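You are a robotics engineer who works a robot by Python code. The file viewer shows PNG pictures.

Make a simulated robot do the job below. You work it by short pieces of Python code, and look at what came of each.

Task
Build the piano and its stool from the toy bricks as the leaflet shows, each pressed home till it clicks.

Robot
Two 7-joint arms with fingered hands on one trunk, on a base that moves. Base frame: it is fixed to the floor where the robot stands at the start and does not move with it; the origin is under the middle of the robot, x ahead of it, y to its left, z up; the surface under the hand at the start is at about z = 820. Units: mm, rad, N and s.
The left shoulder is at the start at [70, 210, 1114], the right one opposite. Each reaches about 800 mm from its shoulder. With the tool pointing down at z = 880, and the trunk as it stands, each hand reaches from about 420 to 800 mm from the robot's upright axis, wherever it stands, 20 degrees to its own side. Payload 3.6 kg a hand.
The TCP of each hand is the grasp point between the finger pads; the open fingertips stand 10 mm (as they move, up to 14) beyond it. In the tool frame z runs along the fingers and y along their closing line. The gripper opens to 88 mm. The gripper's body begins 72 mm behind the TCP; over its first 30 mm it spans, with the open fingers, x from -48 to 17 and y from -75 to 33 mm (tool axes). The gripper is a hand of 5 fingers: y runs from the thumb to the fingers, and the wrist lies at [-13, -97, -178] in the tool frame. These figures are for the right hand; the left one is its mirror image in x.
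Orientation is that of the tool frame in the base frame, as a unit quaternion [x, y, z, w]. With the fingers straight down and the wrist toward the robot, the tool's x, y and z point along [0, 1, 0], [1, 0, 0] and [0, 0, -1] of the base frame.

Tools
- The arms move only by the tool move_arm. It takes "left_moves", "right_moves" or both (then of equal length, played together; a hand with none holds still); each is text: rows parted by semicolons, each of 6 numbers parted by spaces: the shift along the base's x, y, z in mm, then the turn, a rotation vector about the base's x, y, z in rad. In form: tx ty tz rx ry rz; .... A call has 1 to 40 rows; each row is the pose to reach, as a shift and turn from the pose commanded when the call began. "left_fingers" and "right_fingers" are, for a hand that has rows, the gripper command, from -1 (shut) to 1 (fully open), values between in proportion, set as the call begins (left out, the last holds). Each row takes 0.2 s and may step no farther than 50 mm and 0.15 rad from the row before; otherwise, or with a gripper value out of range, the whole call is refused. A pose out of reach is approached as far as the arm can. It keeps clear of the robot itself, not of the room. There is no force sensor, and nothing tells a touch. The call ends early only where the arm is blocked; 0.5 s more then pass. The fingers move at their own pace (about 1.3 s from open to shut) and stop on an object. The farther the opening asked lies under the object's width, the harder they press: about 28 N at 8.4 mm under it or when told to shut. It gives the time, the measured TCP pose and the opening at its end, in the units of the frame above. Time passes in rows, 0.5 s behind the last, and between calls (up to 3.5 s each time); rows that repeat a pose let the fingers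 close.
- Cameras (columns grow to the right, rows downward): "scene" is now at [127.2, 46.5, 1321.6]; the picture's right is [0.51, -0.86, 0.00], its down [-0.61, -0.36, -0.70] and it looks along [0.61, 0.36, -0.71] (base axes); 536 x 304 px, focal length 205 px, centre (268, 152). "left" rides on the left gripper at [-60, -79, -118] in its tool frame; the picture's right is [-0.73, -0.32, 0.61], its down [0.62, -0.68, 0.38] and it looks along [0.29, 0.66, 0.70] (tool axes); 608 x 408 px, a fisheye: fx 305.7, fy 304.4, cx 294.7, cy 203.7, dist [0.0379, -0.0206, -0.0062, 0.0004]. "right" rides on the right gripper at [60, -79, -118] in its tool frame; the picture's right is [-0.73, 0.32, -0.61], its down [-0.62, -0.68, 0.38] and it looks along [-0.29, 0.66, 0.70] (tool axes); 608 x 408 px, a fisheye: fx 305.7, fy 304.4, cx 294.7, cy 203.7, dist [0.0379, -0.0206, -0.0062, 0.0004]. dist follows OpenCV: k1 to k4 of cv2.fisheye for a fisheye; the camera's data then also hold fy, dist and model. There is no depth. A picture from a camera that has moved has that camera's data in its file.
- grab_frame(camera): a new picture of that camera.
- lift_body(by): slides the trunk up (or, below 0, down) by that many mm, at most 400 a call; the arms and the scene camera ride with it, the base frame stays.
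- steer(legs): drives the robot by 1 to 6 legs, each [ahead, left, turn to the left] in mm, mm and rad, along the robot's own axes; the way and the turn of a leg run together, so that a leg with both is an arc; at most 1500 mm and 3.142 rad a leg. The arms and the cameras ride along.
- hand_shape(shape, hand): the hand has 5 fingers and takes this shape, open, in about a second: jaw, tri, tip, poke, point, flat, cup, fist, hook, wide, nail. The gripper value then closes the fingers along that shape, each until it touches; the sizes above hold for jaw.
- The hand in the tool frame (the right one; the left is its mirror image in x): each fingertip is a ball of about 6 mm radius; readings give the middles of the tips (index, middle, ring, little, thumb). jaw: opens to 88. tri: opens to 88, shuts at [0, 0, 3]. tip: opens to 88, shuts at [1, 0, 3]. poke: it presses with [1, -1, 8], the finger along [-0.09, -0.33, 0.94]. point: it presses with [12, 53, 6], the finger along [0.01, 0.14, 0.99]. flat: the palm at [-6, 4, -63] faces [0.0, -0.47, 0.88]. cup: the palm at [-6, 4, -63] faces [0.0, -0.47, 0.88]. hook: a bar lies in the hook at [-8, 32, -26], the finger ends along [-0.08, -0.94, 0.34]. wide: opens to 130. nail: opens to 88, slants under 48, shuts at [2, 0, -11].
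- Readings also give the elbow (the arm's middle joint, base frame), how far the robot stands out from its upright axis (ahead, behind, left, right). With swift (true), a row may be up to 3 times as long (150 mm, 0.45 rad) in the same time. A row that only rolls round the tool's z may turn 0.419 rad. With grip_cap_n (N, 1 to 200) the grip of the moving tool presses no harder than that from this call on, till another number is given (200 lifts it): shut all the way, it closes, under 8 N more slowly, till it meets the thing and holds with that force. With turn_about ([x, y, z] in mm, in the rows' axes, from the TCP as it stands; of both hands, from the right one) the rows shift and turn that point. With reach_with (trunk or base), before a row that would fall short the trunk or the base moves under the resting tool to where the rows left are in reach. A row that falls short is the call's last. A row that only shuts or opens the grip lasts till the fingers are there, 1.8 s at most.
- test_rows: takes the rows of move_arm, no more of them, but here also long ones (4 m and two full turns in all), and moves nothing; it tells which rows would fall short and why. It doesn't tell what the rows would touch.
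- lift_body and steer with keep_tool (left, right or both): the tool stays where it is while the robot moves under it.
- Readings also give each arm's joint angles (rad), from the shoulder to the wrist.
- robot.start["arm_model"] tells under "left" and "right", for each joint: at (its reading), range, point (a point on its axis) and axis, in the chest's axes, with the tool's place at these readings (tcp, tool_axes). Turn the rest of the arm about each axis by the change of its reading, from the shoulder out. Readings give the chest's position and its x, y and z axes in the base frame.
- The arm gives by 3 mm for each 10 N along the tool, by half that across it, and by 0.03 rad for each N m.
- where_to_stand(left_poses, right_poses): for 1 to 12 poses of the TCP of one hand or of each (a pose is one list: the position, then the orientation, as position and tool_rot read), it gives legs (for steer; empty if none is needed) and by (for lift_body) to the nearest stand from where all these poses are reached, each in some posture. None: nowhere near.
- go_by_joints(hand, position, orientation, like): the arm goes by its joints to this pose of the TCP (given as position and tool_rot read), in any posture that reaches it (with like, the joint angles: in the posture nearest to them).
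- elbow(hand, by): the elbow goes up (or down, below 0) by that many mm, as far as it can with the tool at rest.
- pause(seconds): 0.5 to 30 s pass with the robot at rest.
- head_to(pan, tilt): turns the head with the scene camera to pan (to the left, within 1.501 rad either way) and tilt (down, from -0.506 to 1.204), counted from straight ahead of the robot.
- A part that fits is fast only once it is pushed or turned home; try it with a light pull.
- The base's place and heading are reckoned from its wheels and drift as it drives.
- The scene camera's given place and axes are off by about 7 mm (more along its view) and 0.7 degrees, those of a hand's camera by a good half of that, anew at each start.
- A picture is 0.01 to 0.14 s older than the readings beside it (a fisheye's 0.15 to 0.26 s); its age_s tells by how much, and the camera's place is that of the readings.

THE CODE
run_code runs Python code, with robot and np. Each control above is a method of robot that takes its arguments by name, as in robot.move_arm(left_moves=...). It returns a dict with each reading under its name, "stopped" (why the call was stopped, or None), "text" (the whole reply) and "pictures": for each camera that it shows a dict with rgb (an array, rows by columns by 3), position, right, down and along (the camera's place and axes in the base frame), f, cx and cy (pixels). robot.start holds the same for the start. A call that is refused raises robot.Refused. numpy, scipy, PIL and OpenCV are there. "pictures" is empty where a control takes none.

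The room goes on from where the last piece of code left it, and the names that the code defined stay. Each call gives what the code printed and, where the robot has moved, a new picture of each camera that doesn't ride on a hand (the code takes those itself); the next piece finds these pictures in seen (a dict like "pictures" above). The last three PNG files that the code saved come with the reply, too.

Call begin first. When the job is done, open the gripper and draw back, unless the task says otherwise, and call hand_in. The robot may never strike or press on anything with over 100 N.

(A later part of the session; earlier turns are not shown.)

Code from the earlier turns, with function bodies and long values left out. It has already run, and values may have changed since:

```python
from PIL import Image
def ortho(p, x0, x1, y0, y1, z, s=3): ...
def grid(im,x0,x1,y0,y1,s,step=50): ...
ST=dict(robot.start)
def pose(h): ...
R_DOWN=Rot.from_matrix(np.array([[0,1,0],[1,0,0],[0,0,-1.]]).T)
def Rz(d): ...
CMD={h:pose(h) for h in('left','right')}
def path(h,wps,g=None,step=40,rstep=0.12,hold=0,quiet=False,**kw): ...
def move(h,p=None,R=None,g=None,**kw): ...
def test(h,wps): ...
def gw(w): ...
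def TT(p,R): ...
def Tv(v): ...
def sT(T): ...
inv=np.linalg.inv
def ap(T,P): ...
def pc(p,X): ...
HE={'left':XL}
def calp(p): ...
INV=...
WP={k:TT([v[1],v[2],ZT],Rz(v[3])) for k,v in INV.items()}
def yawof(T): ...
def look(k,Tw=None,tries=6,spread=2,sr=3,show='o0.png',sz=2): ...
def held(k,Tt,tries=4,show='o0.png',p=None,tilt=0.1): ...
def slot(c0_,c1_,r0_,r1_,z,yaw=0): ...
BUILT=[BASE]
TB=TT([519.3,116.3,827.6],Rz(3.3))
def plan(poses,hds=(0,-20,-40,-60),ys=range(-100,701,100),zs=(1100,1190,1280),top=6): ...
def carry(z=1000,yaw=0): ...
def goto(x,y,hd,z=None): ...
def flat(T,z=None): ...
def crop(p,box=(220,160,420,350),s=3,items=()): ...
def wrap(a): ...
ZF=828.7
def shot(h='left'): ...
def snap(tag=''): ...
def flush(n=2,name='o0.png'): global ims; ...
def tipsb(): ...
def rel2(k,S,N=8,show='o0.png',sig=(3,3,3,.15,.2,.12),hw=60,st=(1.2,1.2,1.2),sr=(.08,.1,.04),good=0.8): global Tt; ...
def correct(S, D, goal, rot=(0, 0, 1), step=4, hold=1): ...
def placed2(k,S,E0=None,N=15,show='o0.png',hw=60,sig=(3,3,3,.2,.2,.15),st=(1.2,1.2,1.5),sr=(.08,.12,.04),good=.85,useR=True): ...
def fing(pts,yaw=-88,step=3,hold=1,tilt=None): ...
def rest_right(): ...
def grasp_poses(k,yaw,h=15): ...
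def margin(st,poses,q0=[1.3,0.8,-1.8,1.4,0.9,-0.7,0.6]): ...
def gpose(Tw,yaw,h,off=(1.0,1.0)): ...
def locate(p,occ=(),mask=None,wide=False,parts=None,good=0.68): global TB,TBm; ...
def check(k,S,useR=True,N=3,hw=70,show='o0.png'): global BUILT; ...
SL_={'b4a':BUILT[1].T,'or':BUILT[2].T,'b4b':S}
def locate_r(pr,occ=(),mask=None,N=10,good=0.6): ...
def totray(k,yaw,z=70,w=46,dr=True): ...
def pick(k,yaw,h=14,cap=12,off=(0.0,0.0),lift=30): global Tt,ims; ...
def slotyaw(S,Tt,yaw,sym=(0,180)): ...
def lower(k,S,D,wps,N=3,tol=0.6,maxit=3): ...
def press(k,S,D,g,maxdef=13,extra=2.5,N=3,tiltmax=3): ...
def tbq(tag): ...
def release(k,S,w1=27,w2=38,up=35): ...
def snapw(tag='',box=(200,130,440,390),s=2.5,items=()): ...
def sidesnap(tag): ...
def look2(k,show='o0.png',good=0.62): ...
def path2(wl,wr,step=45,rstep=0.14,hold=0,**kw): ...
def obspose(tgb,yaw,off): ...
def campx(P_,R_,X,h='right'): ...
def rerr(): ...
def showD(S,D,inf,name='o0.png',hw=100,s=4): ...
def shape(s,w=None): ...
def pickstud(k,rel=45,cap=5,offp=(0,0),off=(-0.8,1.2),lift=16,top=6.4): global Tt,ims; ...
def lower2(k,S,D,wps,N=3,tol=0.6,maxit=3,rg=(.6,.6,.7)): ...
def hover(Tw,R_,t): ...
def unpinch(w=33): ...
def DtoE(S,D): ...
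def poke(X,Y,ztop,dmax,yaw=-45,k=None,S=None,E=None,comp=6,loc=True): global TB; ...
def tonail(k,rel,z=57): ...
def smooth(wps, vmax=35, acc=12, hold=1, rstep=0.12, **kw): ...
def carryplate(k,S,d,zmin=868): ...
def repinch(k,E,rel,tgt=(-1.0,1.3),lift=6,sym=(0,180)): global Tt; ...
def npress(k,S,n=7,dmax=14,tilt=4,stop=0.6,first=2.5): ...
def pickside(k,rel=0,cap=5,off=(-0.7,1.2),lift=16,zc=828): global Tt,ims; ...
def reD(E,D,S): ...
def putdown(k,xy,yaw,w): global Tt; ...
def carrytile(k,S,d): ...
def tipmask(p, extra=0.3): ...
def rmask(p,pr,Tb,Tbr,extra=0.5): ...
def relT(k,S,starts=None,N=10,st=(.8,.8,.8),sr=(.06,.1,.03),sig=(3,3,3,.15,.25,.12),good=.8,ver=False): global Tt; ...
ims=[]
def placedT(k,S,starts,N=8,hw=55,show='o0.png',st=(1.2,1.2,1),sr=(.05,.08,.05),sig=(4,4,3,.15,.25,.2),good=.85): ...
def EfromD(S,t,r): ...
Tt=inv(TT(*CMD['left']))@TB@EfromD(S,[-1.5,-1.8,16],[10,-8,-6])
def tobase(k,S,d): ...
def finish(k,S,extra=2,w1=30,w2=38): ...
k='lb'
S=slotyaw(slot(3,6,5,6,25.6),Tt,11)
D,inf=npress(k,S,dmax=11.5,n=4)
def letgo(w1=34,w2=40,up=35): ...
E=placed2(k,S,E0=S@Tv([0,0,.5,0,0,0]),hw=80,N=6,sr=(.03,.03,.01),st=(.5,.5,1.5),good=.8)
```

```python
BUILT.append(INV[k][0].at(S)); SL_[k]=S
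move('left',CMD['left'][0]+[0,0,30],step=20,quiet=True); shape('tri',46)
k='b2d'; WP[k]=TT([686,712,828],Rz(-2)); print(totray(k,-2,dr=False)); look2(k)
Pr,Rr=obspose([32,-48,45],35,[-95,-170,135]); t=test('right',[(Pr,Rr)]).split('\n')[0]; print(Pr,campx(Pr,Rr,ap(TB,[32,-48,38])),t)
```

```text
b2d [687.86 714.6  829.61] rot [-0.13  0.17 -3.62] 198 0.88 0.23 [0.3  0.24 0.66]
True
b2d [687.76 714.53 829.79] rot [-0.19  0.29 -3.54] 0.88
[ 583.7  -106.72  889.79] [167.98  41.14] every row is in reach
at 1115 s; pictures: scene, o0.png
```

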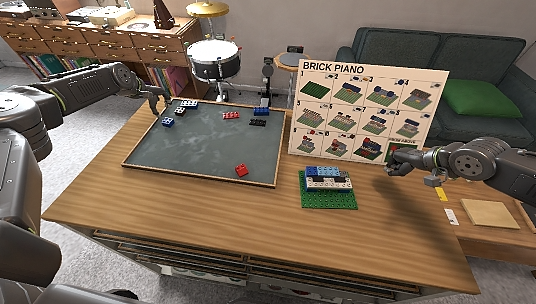

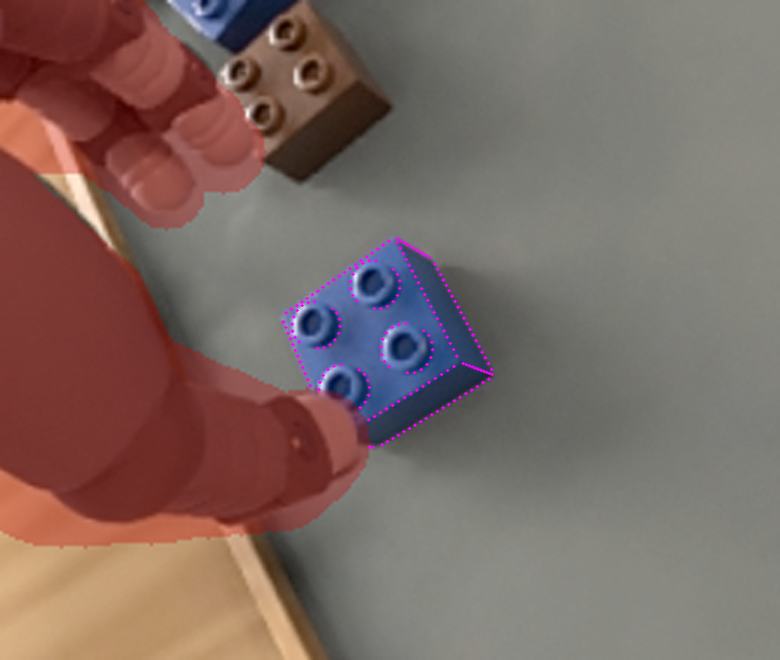

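```python
def pick(k,yaw,h=14,cap=12,off=(0.0,0.0),lift=30,zt=None):
    global Tt,ims
    Tw=WP[k]; dy=wrap(yaw-yawof(Tw))
    P_,R_=gpose(Tw,yaw,h,off); move('left',P_+[0,0,20],R_,step=15,hold=1,quiet=True)
    Tw,inf,p=look(k,show=None,tries=3); WP[k]=Tw
    P_,R_=gpose(Tw,yawof(Tw)+dy,h,off); move('left',P_,R_,step=6,hold=1,quiet=True)
    Tw,inf,p=look(k,show=None,tries=3); WP[k]=Tw
    Tt=inv(TT(*CMD['left']))@Tw; print('in tool',Tt[:3,3])
    if zt is not None and abs(Tt[2,3]-zt)>0.8:
        move('left',CMD['left'][0]+[0,0,zt-Tt[2,3]],hold=1,quiet=True)
        Tw,inf,p=look(k,show=None,tries=3); Tt=inv(TT(*CMD['left']))@Tw; print('in tool',Tt[:3,3])
    ims=[]; snap('open')
    move('left',g=-1,hold=2,grip_cap_n=cap,quiet=True); snap('shut')
    move('left',CMD['left'][0]+[0,0,lift],step=8,hold=1,quiet=True); snap('lift')
    Tt=TT([0,0,-1],np.eye(3))@Tt
    Tt,inf,p=held(k,Tt,show=None,tries=6); ims[-1]=crop(p,items=[(pc(p,ap(inv(HE['left'])@Tt,inf['P'])),(255,0,255))]); flush(3)
move('right',Pr,Rr,step=25,hold=1,quiet=True)
pick(k,yawof(WP[k]),h=20,off=(2.5,0),zt=21.3)
S=slotyaw(slot(7,8,5,6,25.6),Tt,11,(0,90,180,270))
if Tt[2,3]<24 and tobase(k,S,[4,-4,30]):
    Tb,infb=locate(shot(),occ=[INV[k][0].at(inv(HE['left'])@Tt)],wide=True); Tt[2,3]-=1.5
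    D,inf=rel2(k,S,show=None,N=6,good=.7); showD(S,D,inf,'o1.png',hw=70,s=6)
```

```text
b2d [688.84 714.85 827.59] rot [-0.23  0.23 -3.38] 181 0.89 0.23 [0.33 0.22 0.55]
b2d [687.95 713.77 826.59] rot [-0.26  0.22 -3.28] 171 0.85 0.24 [0.33 0.21 0.48]
in tool [ 1.37 -0.83 21.41]
open 1118.4 45.9 [[-6.1, 27.5, 3.1], [7.8, 29.0, 3.1], [-0.2, -29.4, 2.8]] z 847.5
shut 1120.3 25.7 [[-7.8, 16.2, 3.5], [6.7, 18.3, 3.7], [-0.1, -20.9, 1.7]] z 847.7
lift 1121.8 26.3 [[-6.2, 18.1, 3.6], [6.7, 18.3, 3.7], [-1.2, -22.4, 1.6]] z 877.9
held [ 1.89 -0.12 19.41] rot [-178.43   -0.15   89.82] 128 0.81 0.19 [0.44 0.24 0.65 0.47 0.7  0.35] 26.3
[1.553, -0.173, -1.806, 1.264, 0.97, -1.41, 1.742] 25.7
rel [ 3.96 -5.27 30.6 ] rot [ 1.71  0.38 -1.04] | in hand [ 1.76 -0.7  18.38] | inl 0.74 (0.64 0.53) w 25.7 TB [538.28 109.31 827.98] t 1127.2
at 1127 s; pictures: scene, o0.png, o1.png
```

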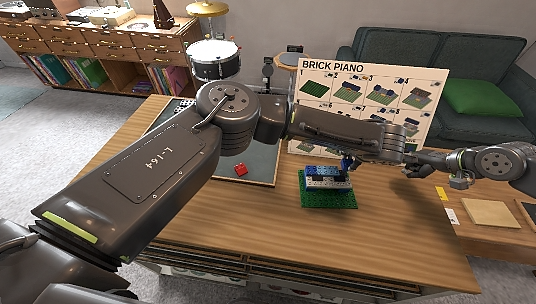

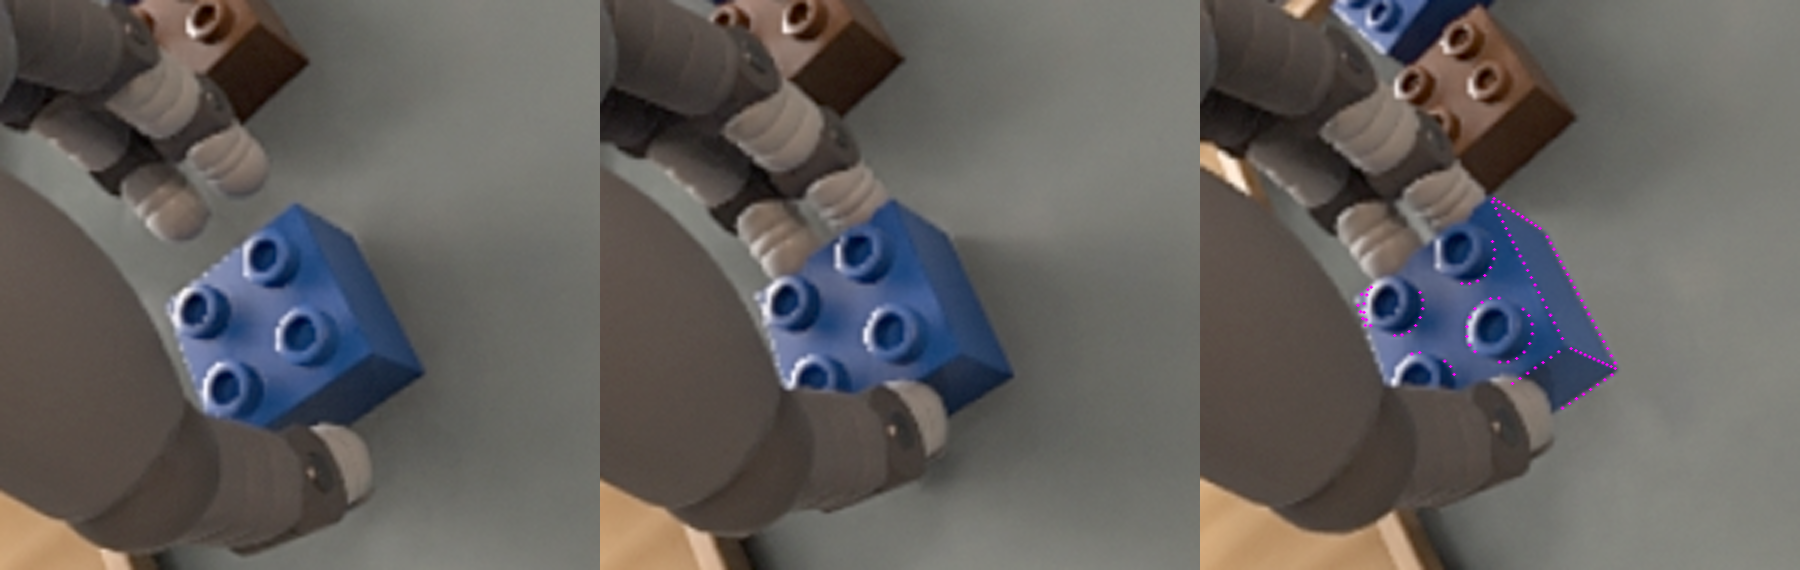

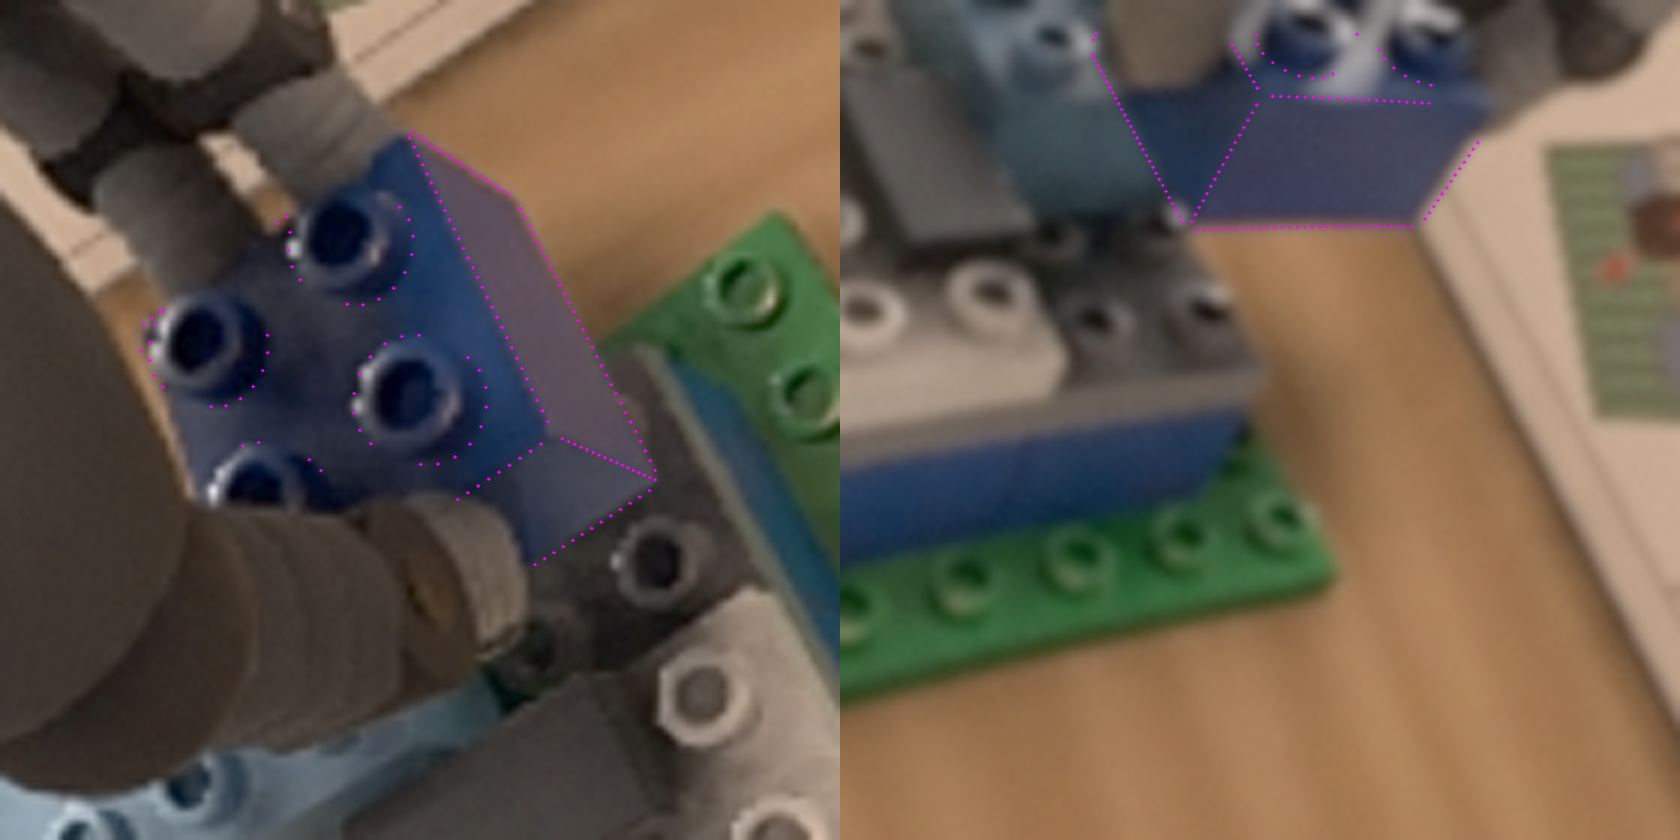

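```python
D,inf=lower2(k,S,D,[(3,-3,21),(2.2,-2,11),(0.9,-0.7,6.3)],N=5,tol=.55,rg=(.7,.7,.6))
correct(S,D,(0.3,-0.1,3.8),rot=(0,0,.5),step=2); D,inf=rel2(k,S,show=None,N=5,good=.7)
D,inf=npress(k,S,dmax=4,n=3,first=1.5); showD(S,D,inf,hw=70,s=6)
```

```text
rel [ 4.2  -1.55 21.56] rot [ 0.88  0.04 -0.54] | in hand [ 1.99 -0.47 18.94] | inl 0.75 (0.64 0.54) w 25.7 TB [537.56 107.78 826.75] t 1128.1
rel [ 2.97 -2.23 11.44] rot [ 0.51 -0.22 -0.17] | in hand [ 2.23 -0.03 19.37] | inl 0.79 (0.65 0.55) w 25.7 TB [537.17 108.09 825.77] t 1128.8
rel [ 0.23 -0.77  6.72] rot [-0.02  0.35  0.17] | in hand [ 2.05 -0.59 18.76] | inl 0.80 (0.65 0.55) w 25.7 TB [537.35 108.3  826.26] t 1129.8
rel [ 0.41 -0.12  5.65] rot [-0.2   0.13  0.24] | in hand [ 2.05 -0.44 19.  ] | inl 0.80 (0.65 0.55) w 25.7 TB [538.26 107.95 826.59] t 1130.4
rel [ 0.64 -1.    5.11] rot [-1.31  0.85  0.32] | in hand [ 1.49 -1.07 18.83] | inl 0.71 (0.66 0.56) w 25.7 TB [537.92 107.73 828.15] t 1130.9
rel [ 0.78 -0.05  5.13] rot [-0.09  0.11 -0.22] | in hand [ 1.99 -0.59 18.84] | inl 0.79 (0.66 0.55) w 25.7 TB [537.54 107.88 826.77] t 1131.5
rel [0.97 0.26 4.19] rot [ 0.55  0.1  -0.22] | in hand [ 2.21 -0.44 18.97] | inl 0.80 (0.67 0.55) w 25.7 TB [537.57 107.82 826.08] t 1132.1
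   defl 1.2
rel [0.23 0.15 4.03] rot [ 1.4   1.03 -1.47] | in hand [ 2.45 -0.73 18.28] | inl 0.71 (0.65 0.55) w 26.1 TB [537.91 108.25 824.41] t 1132.8
   defl 2.1
rel [-1.55 -0.89  3.96] rot [-1.71  1.78  0.37] | in hand [ 0.92 -2.03 17.53] | inl 0.68 (0.66 0.56) w 26.5 TB [538.62 108.04 822.8 ] t 1133.7
   defl 3.8
at 1134 s; pictures: scene, o0.png
```

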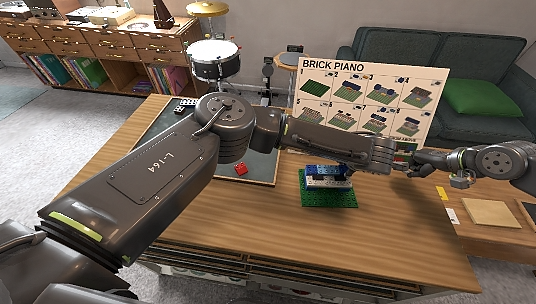

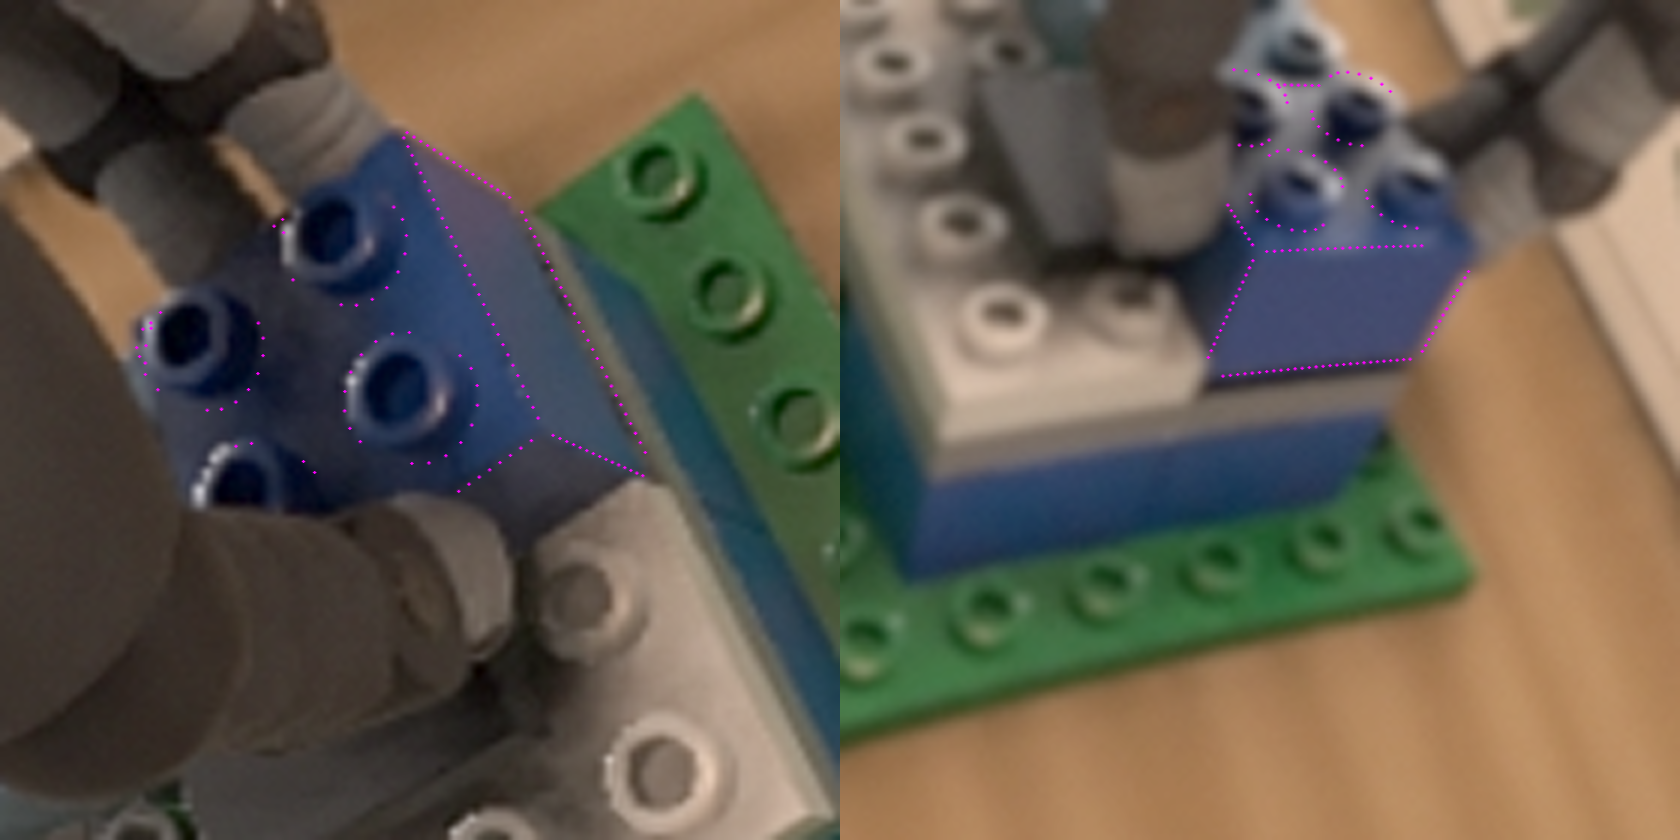

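```python
letgo(); move('left',CMD['left'][0]+[0,0,10],quiet=True); shape('poke')
fing([(40,-36,80,15)],yaw=-45)
E=placed2(k,S,E0=S@Tv([0,0,3.3,0,0,0]),hw=70,N=10,good=.8,sr=(.03,.03,.03),st=(.8,.8,.8))
```

```text
placed b2d [ 0.36 -0.16  3.2 ] rot [-0.63 -0.16 -0.72] inl 0.74 (0.74, 0.66) TB [536.89 106.18 827.17] 11.0
at 1144 s; pictures: scene, o0.png
```

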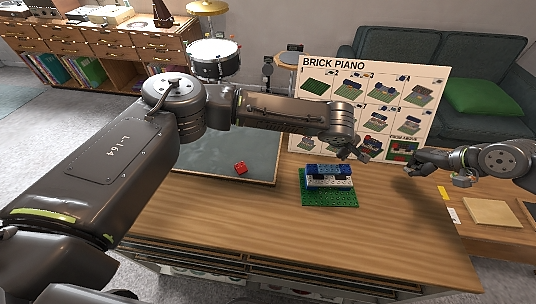

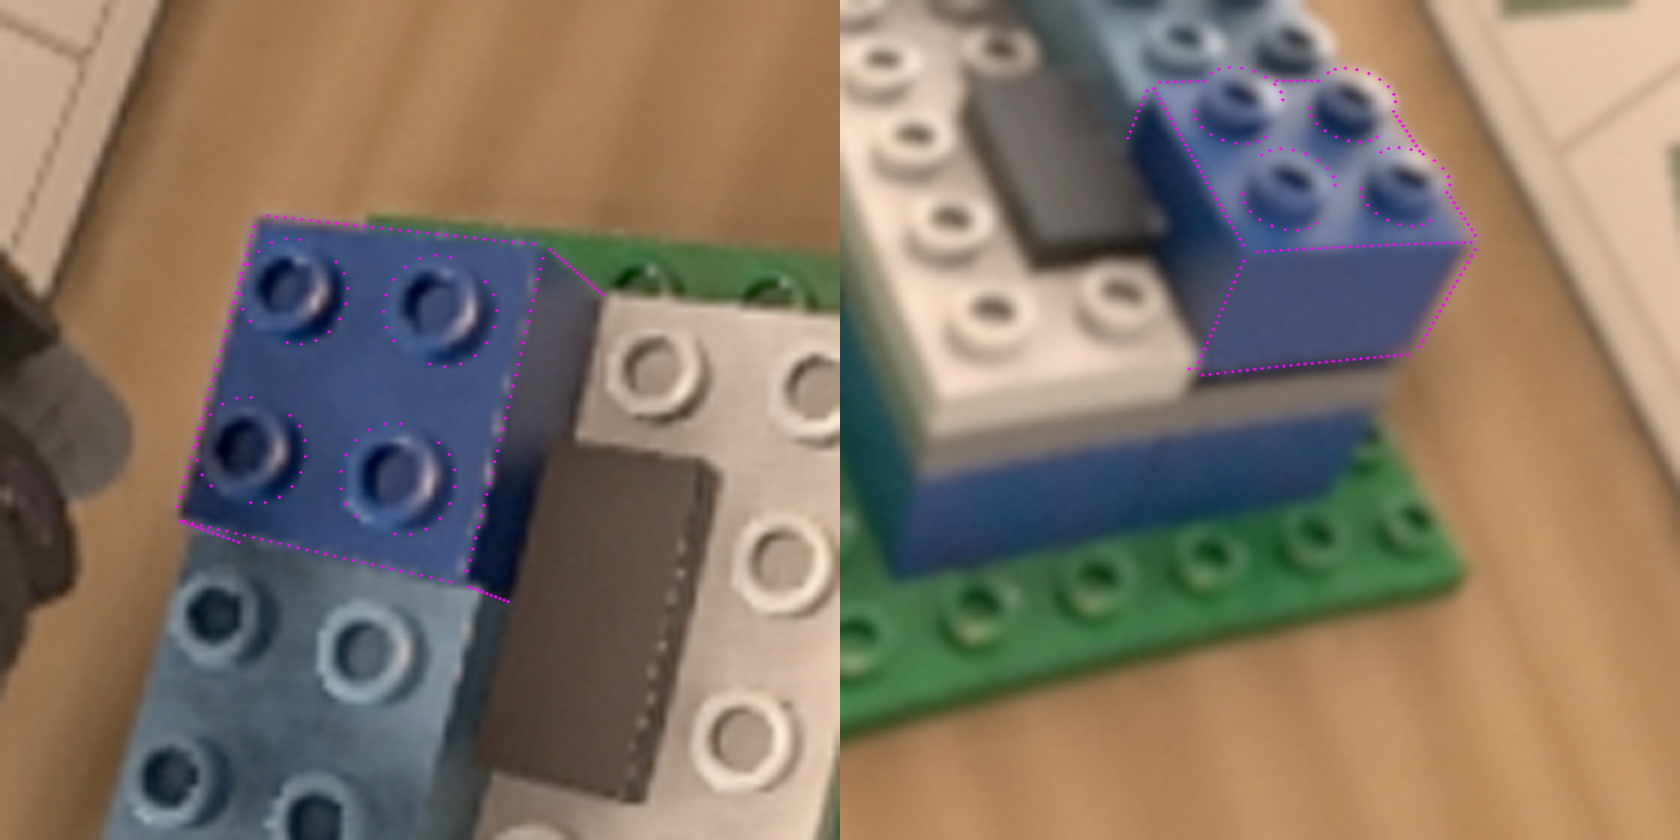

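```python
poke(32,-48,48,10,k=k,S=S,E=E,comp=5)
fing([(40,-36,78,10)],yaw=-45)
E=placed2(k,S,E0=S,hw=70,N=6,sr=(.03,.03,.01),st=(.5,.5,1.5),good=.8)
for st in[(48,202,0,1130),(48,202,0,1090),(50,120,0,1130),(50,300,0,1130),(48,400,0,1130),(45,450,0,1130),(45,450,0,1190)]:
    print(st,{kk+'/%d'%yw:float(margin(st,grasp_poses(kk,yw,15)[:1])[0]) for kk,yw in(('b4c',15),('b4d',12),('b4d',102),('brown',0),('brown',90),('bp',4),('rp',22),('sl',50),('sl',-40))})
```

```text
poke 32 -48 [(48.2, 0.6), (45.8, 2.2), (43.8, 4.2), (41.5, 5.9), (39.5, 7.9), (38.7, 9.2)]
placed b2d [0.29 0.01 1.2 ] rot [ 0.22 -4.26 -0.65] inl 0.70 (0.73, 0.65) TB [533.74 110.74 826.69] 10.5
(48, 202, 0, 1130) {'b4c/15': -38.0, 'b4d/12': -73.0, 'b4d/102': -109.0, 'brown/0': -30.0, 'brown/90': -56.0, 'bp/4': 0.51, 'rp/22': 0.43, 'sl/50': 0.06, 'sl/-40': 0.49}
(48, 202, 0, 1090) {'b4c/15': -29.0, 'b4d/12': -63.0, 'b4d/102': -99.0, 'brown/0': -21.0, 'brown/90': -50.0, 'bp/4': 0.46, 'rp/22': 0.46, 'sl/50': 0.07, 'sl/-40': 0.45}
(50, 120, 0, 1130) {'b4c/15': -37.0, 'b4d/12': -116.0, 'b4d/102': -131.0, 'brown/0': -77.0, 'brown/90': -81.0, 'bp/4': 0.57, 'rp/22': -7.0, 'sl/50': 0.02, 'sl/-40': 0.55}
(50, 300, 0, 1130) {'b4c/15': -50.0, 'b4d/12': -26.0, 'b4d/102': -81.0, 'brown/0': 0.62, 'brown/90': -35.0, 'bp/4': 0.46, 'rp/22': 0.44, 'sl/50': 0.1, 'sl/-40': 0.49}
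(48, 400, 0, 1130) {'b4c/15': -79.0, 'b4d/12': -3.0, 'b4d/102': -78.0, 'brown/0': 0.6, 'brown/90': -26.0, 'bp/4': -12.0, 'rp/22': -10.0, 'sl/50': 0.08, 'sl/-40': 0.42}
(45, 450, 0, 1130) {'b4c/15': -98.0, 'b4d/12': -2.0, 'b4d/102': -83.0, 'brown/0': 0.56, 'brown/90': -32.0, 'bp/4': -40.0, 'rp/22': -23.0, 'sl/50': 0.03, 'sl/-40': 0.41}
(45, 450, 0, 1190) {'b4c/15': -115.0, 'b4d/12': -21.0, 'b4d/102': -91.0, 'brown/0': 0.68, 'brown/90': -42.0, 'bp/4': -44.0, 'rp/22': -39.0, 'sl/50': 0.01, 'sl/-40': 0.44}
at 1157 s; pictures: scene, o0.png
```

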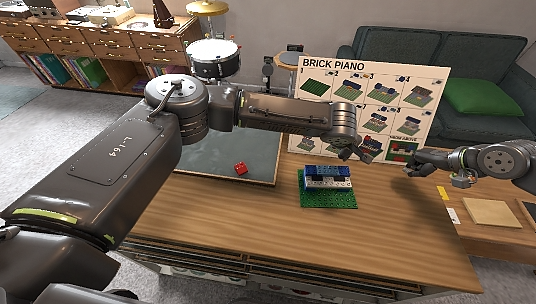

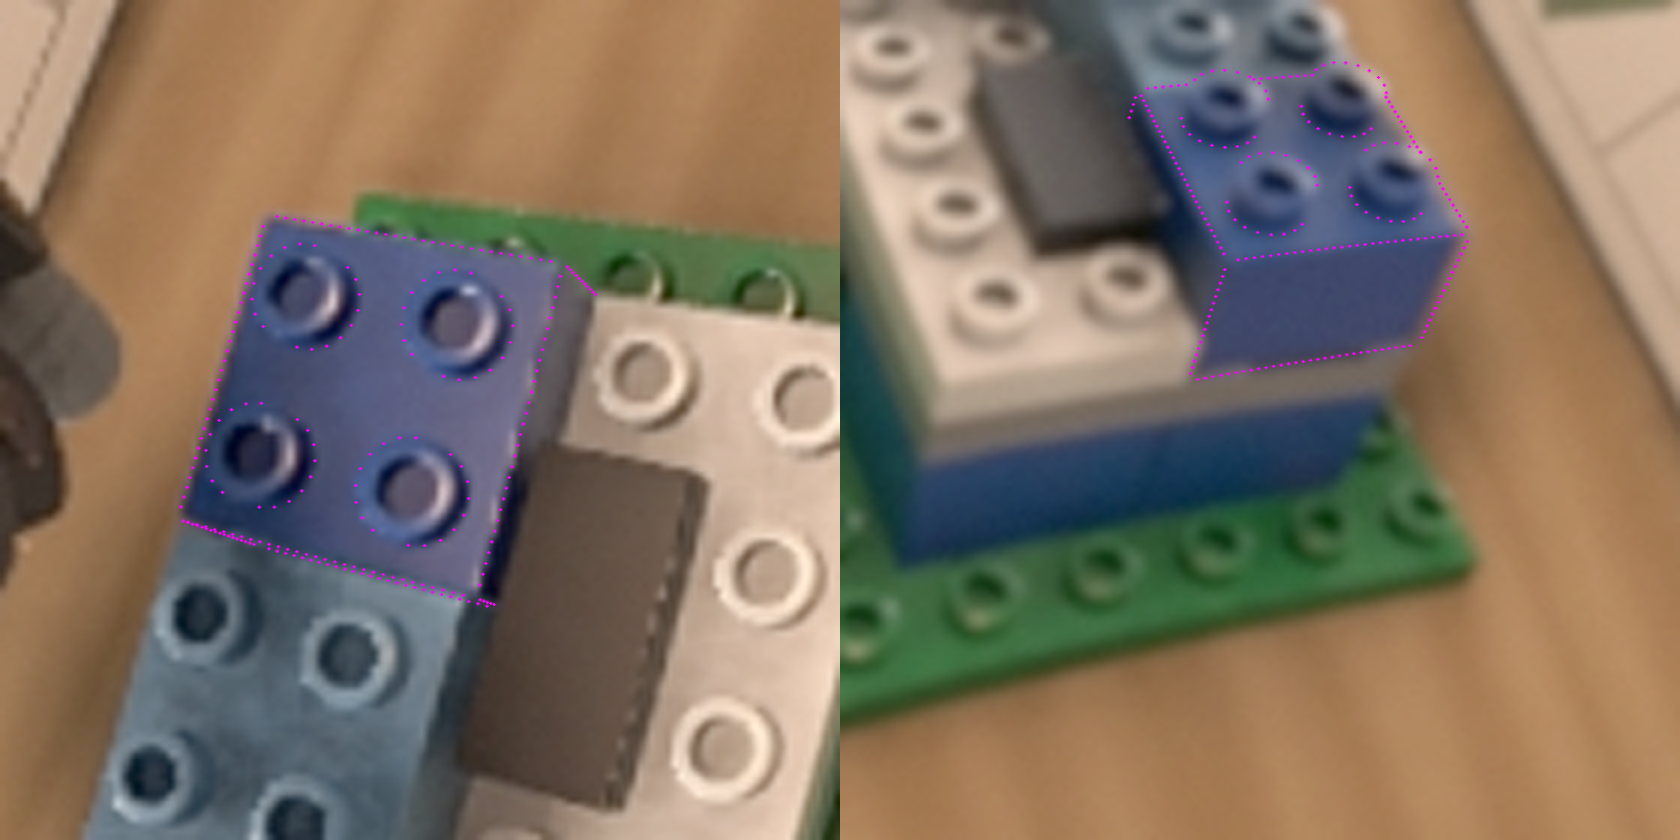

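```python
fing([(36,-48,80,15)],yaw=-90)
poke(35,-49,46.5,9,yaw=-90,k=k,S=S,E=E,comp=5)
fing([(44,-36,78,10)],yaw=-75)
E=placed2(k,S,E0=S,hw=70,N=6,sr=(.03,.03,.01),st=(.5,.5,1.5),good=.8)
```

```text
poke 35 -49 [(45.5, -0.7), (45.5, 3.3), (42.0, 3.8), (41.7, 7.5), (41.2, 8.5)]
placed b2d [ 0.24 -0.39  0.27] rot [-1.4  -0.33 -0.22] inl 0.70 (0.64, 0.65) TB [532.84 112.63 826.81] 11.4
at 1171 s; pictures: scene, o0.png
```

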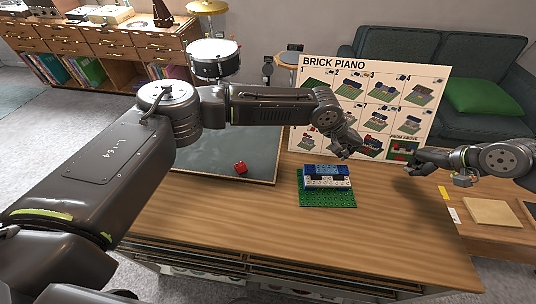

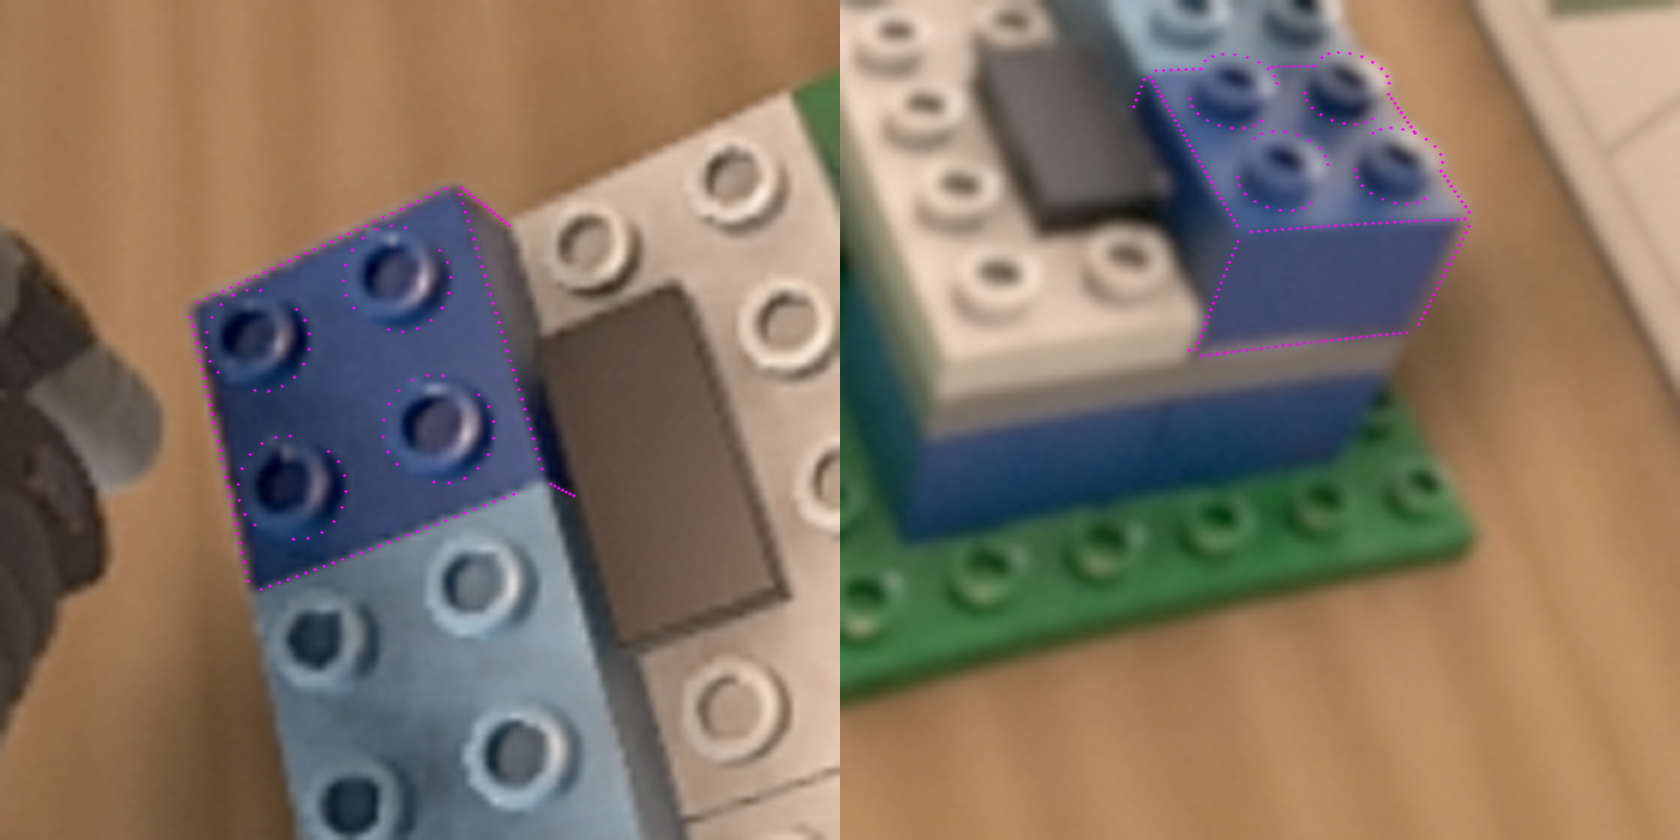

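```python
poke(32,-52,45,11,yaw=-90,k=k,S=S,E=E,comp=4)
fing([(44,-36,78,10)],yaw=-75)
E=placed2(k,S,E0=S,hw=70,N=8,sr=(.02,.02,.01),st=(.5,.5,1),good=.8)
```

```text
poke 32 -52 [(44.5, -0.7), (44.2, 3.0), (45.1, 7.9), (45.0, 10.9)]
placed b2d [ 0.26 -0.32  0.06] rot [-0.24 -0.53 -0.35] inl 0.71 (0.66, 0.66) TB [536.94 105.23 827.75] 11.3
at 1182 s; pictures: scene, o0.png
```

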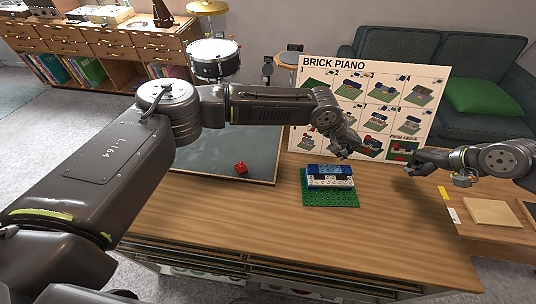

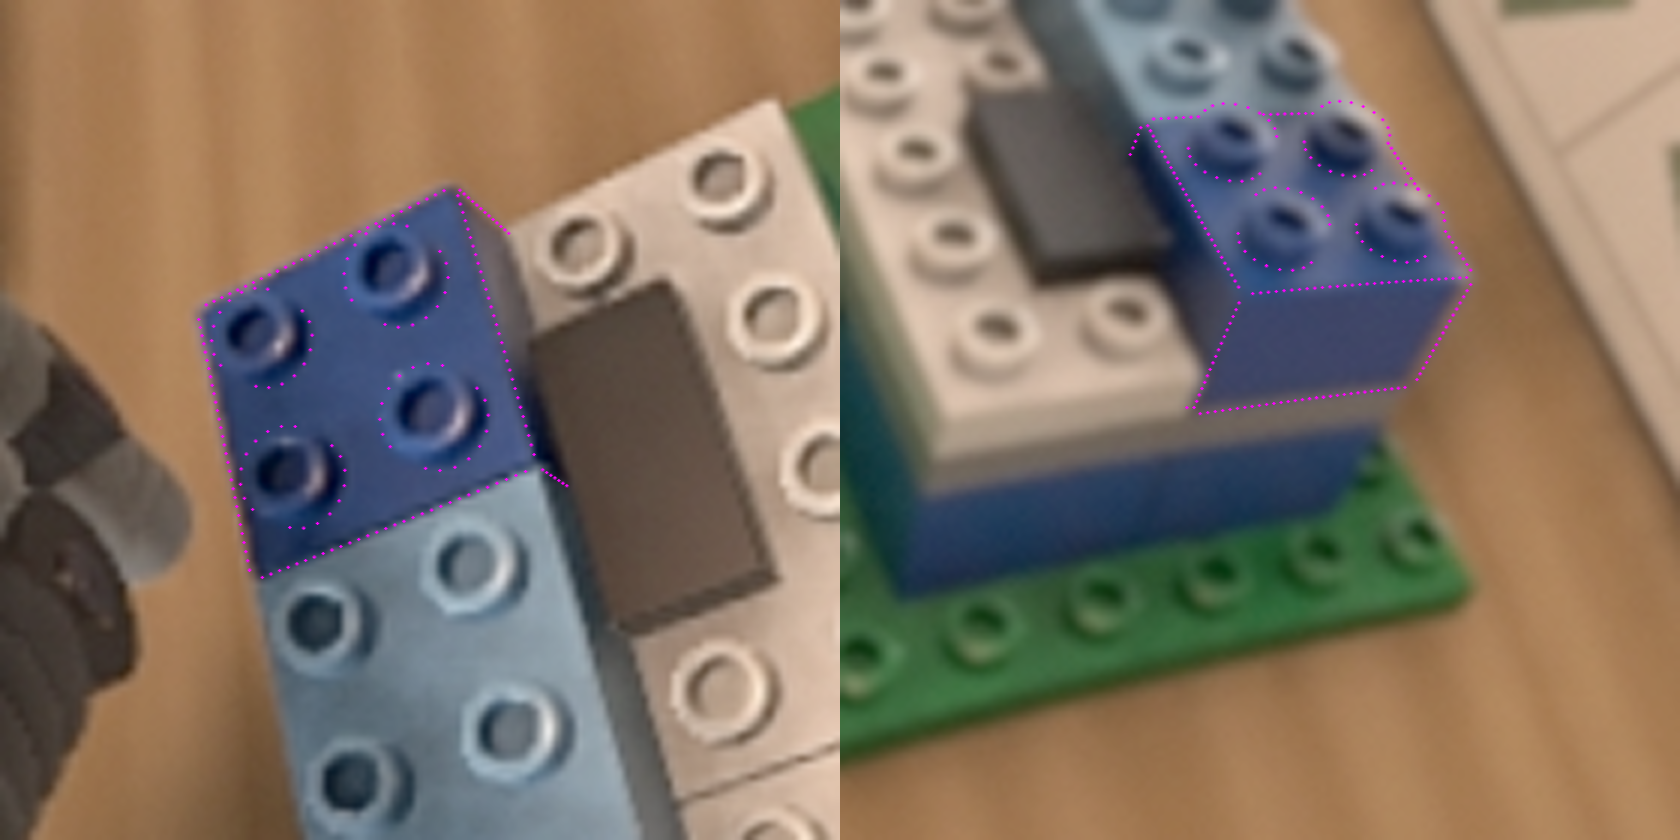

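```python
BUILT.append(INV[k][0].at(S)); SL_[k]=S
move('left',CMD['left'][0]+[0,0,40],step=20,quiet=True); shape('tri',44)
for kk,yw in(('b4c',15),('b4d',12)):
    print(kk,sT(WP[kk]))
    for o in plan(grasp_poses(kk,yw,17),hds=(-15,-30,-45),ys=range(100,601,50),zs=(1130,1190),top=5): print('  ',o, np.array(margin(o[1:5],[(ap(TB,[32,32,65]),Rz(11)*R_DOWN),(ap(TB,[32,-32,65]),Rz(11)*R_DOWN)])))
```

```text
b4c [836.09 380.11 827.5 ] rot [ 0.   0.  15.4]
   (np.float64(0.3914077360240506), 17, 250, -30, 1190, np.float64(0.45), [1.3, 0.88, -1.45, 0.86, 0.97, -0.96, 0.97]) [0.09 0.12]
   (np.float64(0.3903577360240506), 19, 200, -30, 1190, np.float64(0.49), [1.27, 0.98, -1.43, 0.88, 1.01, -0.92, 0.9]) [0.06 0.1 ]
   (np.float64(0.3893077360240506), 21, 150, -30, 1190, np.float64(0.55), [1.25, 1.05, -1.41, 0.86, 1.08, -0.87, 0.79]) [0.02 0.07]
   (np.float64(0.3882577360240506), 23, 100, -30, 1130, np.float64(0.47), [1.37, 1.16, -1.42, 0.88, 1.17, -0.94, 0.63]) [-6.    0.04]
   (0.375, 0, 250, -45, 1190, np.float64(0.51), [1.17, 1.28, -1.41, 1.0, 1.05, -0.91, 1.0]) [0.   0.05]
b4d [805.48 683.69 827.5 ] rot [ 0.    0.   12.38]
   (np.float64(0.41321405603861816), 24, 400, -15, 1130, np.float64(0.47), [1.43, 0.82, -1.45, 0.81, 1.15, -0.95, 0.58]) [   0.1 -152. ]
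   (0.4, 0, 550, -30, 1190, np.float64(0.45), [1.28, 0.95, -1.45, 0.99, 0.96, -0.96, 0.98]) [-109 -134]
   (0.4, 0, 500, -30, 1190, np.float64(0.5), [1.25, 1.04, -1.42, 0.99, 1.01, -0.91, 0.88]) [  -5 -115]
   (0.4, 0, 450, -30, 1190, np.float64(0.56), [1.23, 1.11, -1.4, 0.94, 1.1, -0.85, 0.76]) [  0.11 -64.  ]
   (0.4, 0, 400, -30, 1190, np.float64(0.62), [1.21, 1.15, -1.4, 0.85, 1.21, -0.79, 0.6]) [0.13 0.11]
at 1187 s; pictures: scene
```

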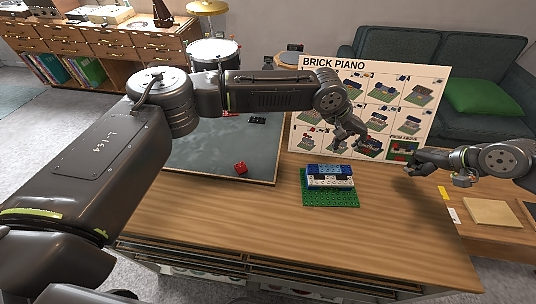

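```python
for st in[(0,400,-30,1190),(0,350,-30,1160),(10,330,-30,1150),(0,350,-38,1160),(0,380,-38,1160)]:
    print(st,{kk+'/%d'%yw:float(margin(st,grasp_poses(kk,yw,17)[1:])[0]) for kk,yw in(('b4c',15),('b4d',12),('brown',0))},np.array(margin(st,[([620,y,846],Rz(0)*R_DOWN) for y in(360,470,570)])))
rest_right(); carry(1000,0); goto(0,360,-38,1160)
k='b4d'; print(totray(k,yawof(WP[k]),w=44,dr=False)); look2(k); print(ST['left_joint angles'])
```

```text
(0, 400, -30, 1190) {'b4c/15': -12.0, 'b4d/12': 0.63, 'brown/0': 0.72} [0.22 0.32 0.55]
(0, 350, -30, 1160) {'b4c/15': 0.41, 'b4d/12': 0.61, 'brown/0': 0.69} [0.22 0.38 0.6 ]
(10, 330, -30, 1150) {'b4c/15': 0.37, 'b4d/12': 0.6, 'brown/0': 0.68} [0.21 0.39 0.57]
(0, 350, -38, 1160) {'b4c/15': 0.37, 'b4d/12': 0.66, 'brown/0': 0.77} [0.22 0.46 0.55]
(0, 380, -38, 1160) {'b4c/15': 0.36, 'b4d/12': 0.63, 'brown/0': 0.75} [0.19 0.38 0.52]
stand [  3.5 368.7 -36.6] [5.0, 363.8, 1146.2] left [522.6 304.3 999.6] [1.799, 1.326, -1.7, 2.32, 1.112, -1.26, 1.077]
b4d [804.53 688.07 828.73] rot [-0.15  0.16 12.83] 272 0.88 0.24 [0.25 0.18 0.52]
True
b4d [804.48 688.01 828.81] rot [-0.22  0.25 12.83] 0.87
[1.485, 1.429, -1.761, 0.96, 1.395, -0.752, 0.543]
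at 1201 s; pictures: scene, o0.png
```

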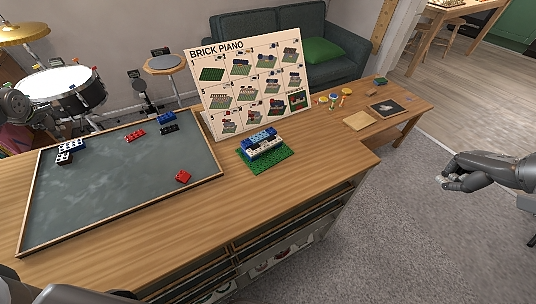

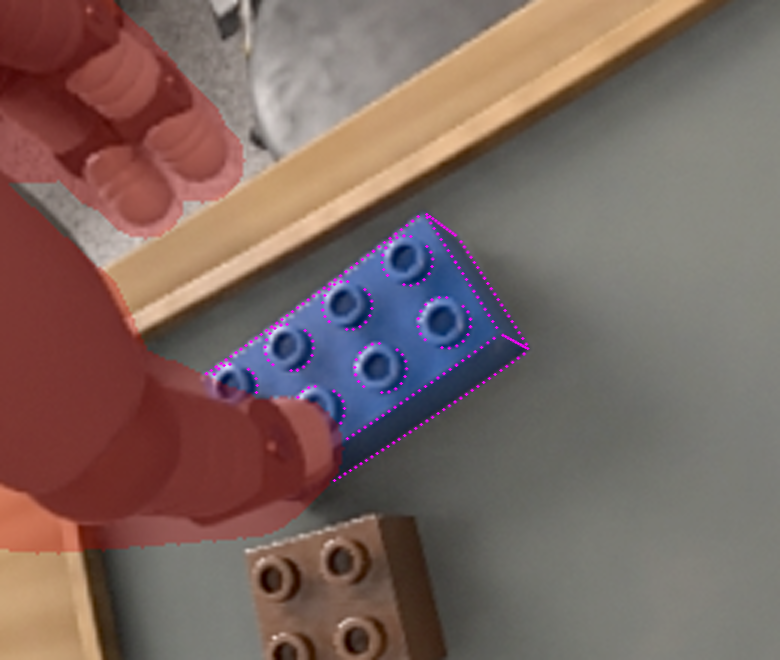

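```python
WP['brown']=TT([757,698,828],Rz(-5)); look2('brown',show=None)
Tb_=WP['brown']; cs=ap(Tb_,np.array([[16,16,0],[16,-16,0]])); Rk=Rz(yawof(WP[k]))*R_DOWN
print('brown far corners in grasp frame',np.round(Rk.inv().apply(cs-WP[k][:3,3]),1))
p=shot(); im=ortho(calp(p),720,900,600,780,837,s=4); Image.fromarray(grid(im,720,900,600,780,4,step=20)).save('o0.png')
```

```text
brown [767.03 704.79 827.75] rot [-0.1  -0.09 -0.25] 0.39
brown far corners in grasp frame [[ 36.6 -13.6   1.1]
 [  5.5 -20.8   1. ]]
at 1201 s; pictures: o0.png
```

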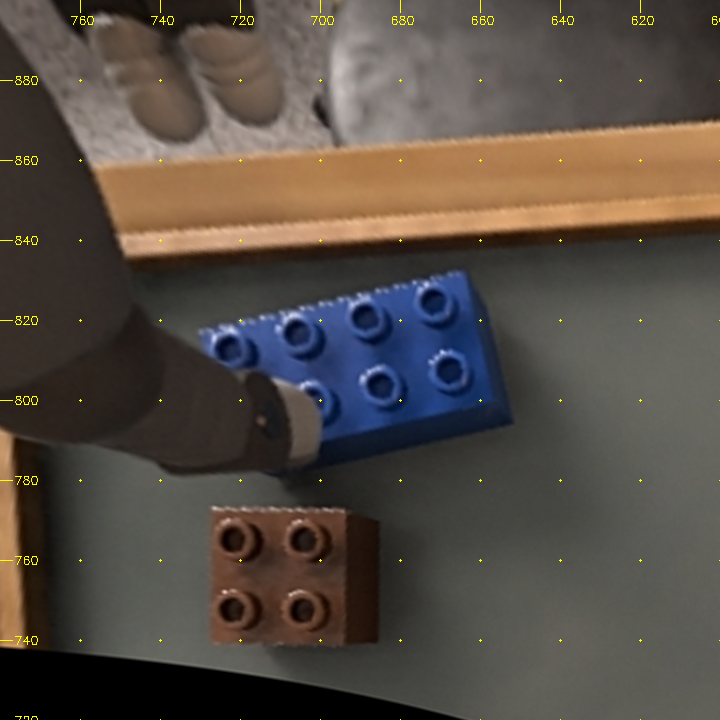

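```python
WP['brown']=TT([755,705,828],Rz(0))
def putdown(k,xy,yaw,w=44,show='o1.png'):
    global Tt
    R_=Rz(yaw)*R_DOWN; P_=np.array([xy[0],xy[1],ZF-0.7])-R_.apply(Tt[:3,3])
    t=test('left',[(P_+[0,0,30],R_),(P_,R_)]).split('\n')[0]
    if 'every' not in t: print(t); return
    p0,R0=CMD['left']
    smooth([([p0[0],p0[1],max(p0[2],880)],R0),([P_[0],P_[1],max(p0[2],880)],R_),(P_+[0,0,8],R_)]); print('w',ST['left_grip_width'])
    move('left',P_+[0,0,0.5],step=3,hold=1,quiet=True)
    WP[k]=flat(TT(P_,R_)@Tt,828)
    move('left',g=gw(w),hold=3,quiet=True); path('left',[(P_+[0,0,25],R_,6),(P_+[0,0,55],R_,15)],hold=1,quiet=True)
    look2(k,show=show)
pick(k,yawof(WP[k]),h=17.5,off=(8,0),zt=18.5)
if Tt[2,3]<22: putdown(k,(620,480),5)
```

```text
b4d [804.89 687.61 827.76] rot [-0.27  0.14 12.93] 232 0.81 0.24 [0.28 0.17 0.44]
b4d [804.41 689.33 826.44] rot [-0.33  0.11 12.9 ] 188 0.73 0.24 [0.32 0.18 0.46]
in tool [ 9.78 -0.08 19.06]
open 1204.1 44.4 [[-6.8, 27.1, 3.0], [7.0, 28.1, 2.0], [0.6, -28.7, 3.0]] z 844.9
shut 1205.9 26.8 [[-6.3, 18.9, 2.7], [8.6, 18.8, 2.6], [0.3, -20.0, 2.3]] z 844.9
lift 1207.2 26.7 [[-6.3, 18.9, 2.7], [7.4, 19.4, 2.9], [0.3, -20.0, 2.3]] z 873.9
held [ 9.78  0.76 16.87] rot [179.75  -0.53  88.56] 154 0.76 0.2 [0.35 0.19 0.54 0.43 0.56 0.27] 26.7
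w 0.0
b4d [639.58 465.39 827.05] rot [0.05 0.13 7.53] 0.42
at 1217 s; pictures: scene, o0.png, o1.png
```

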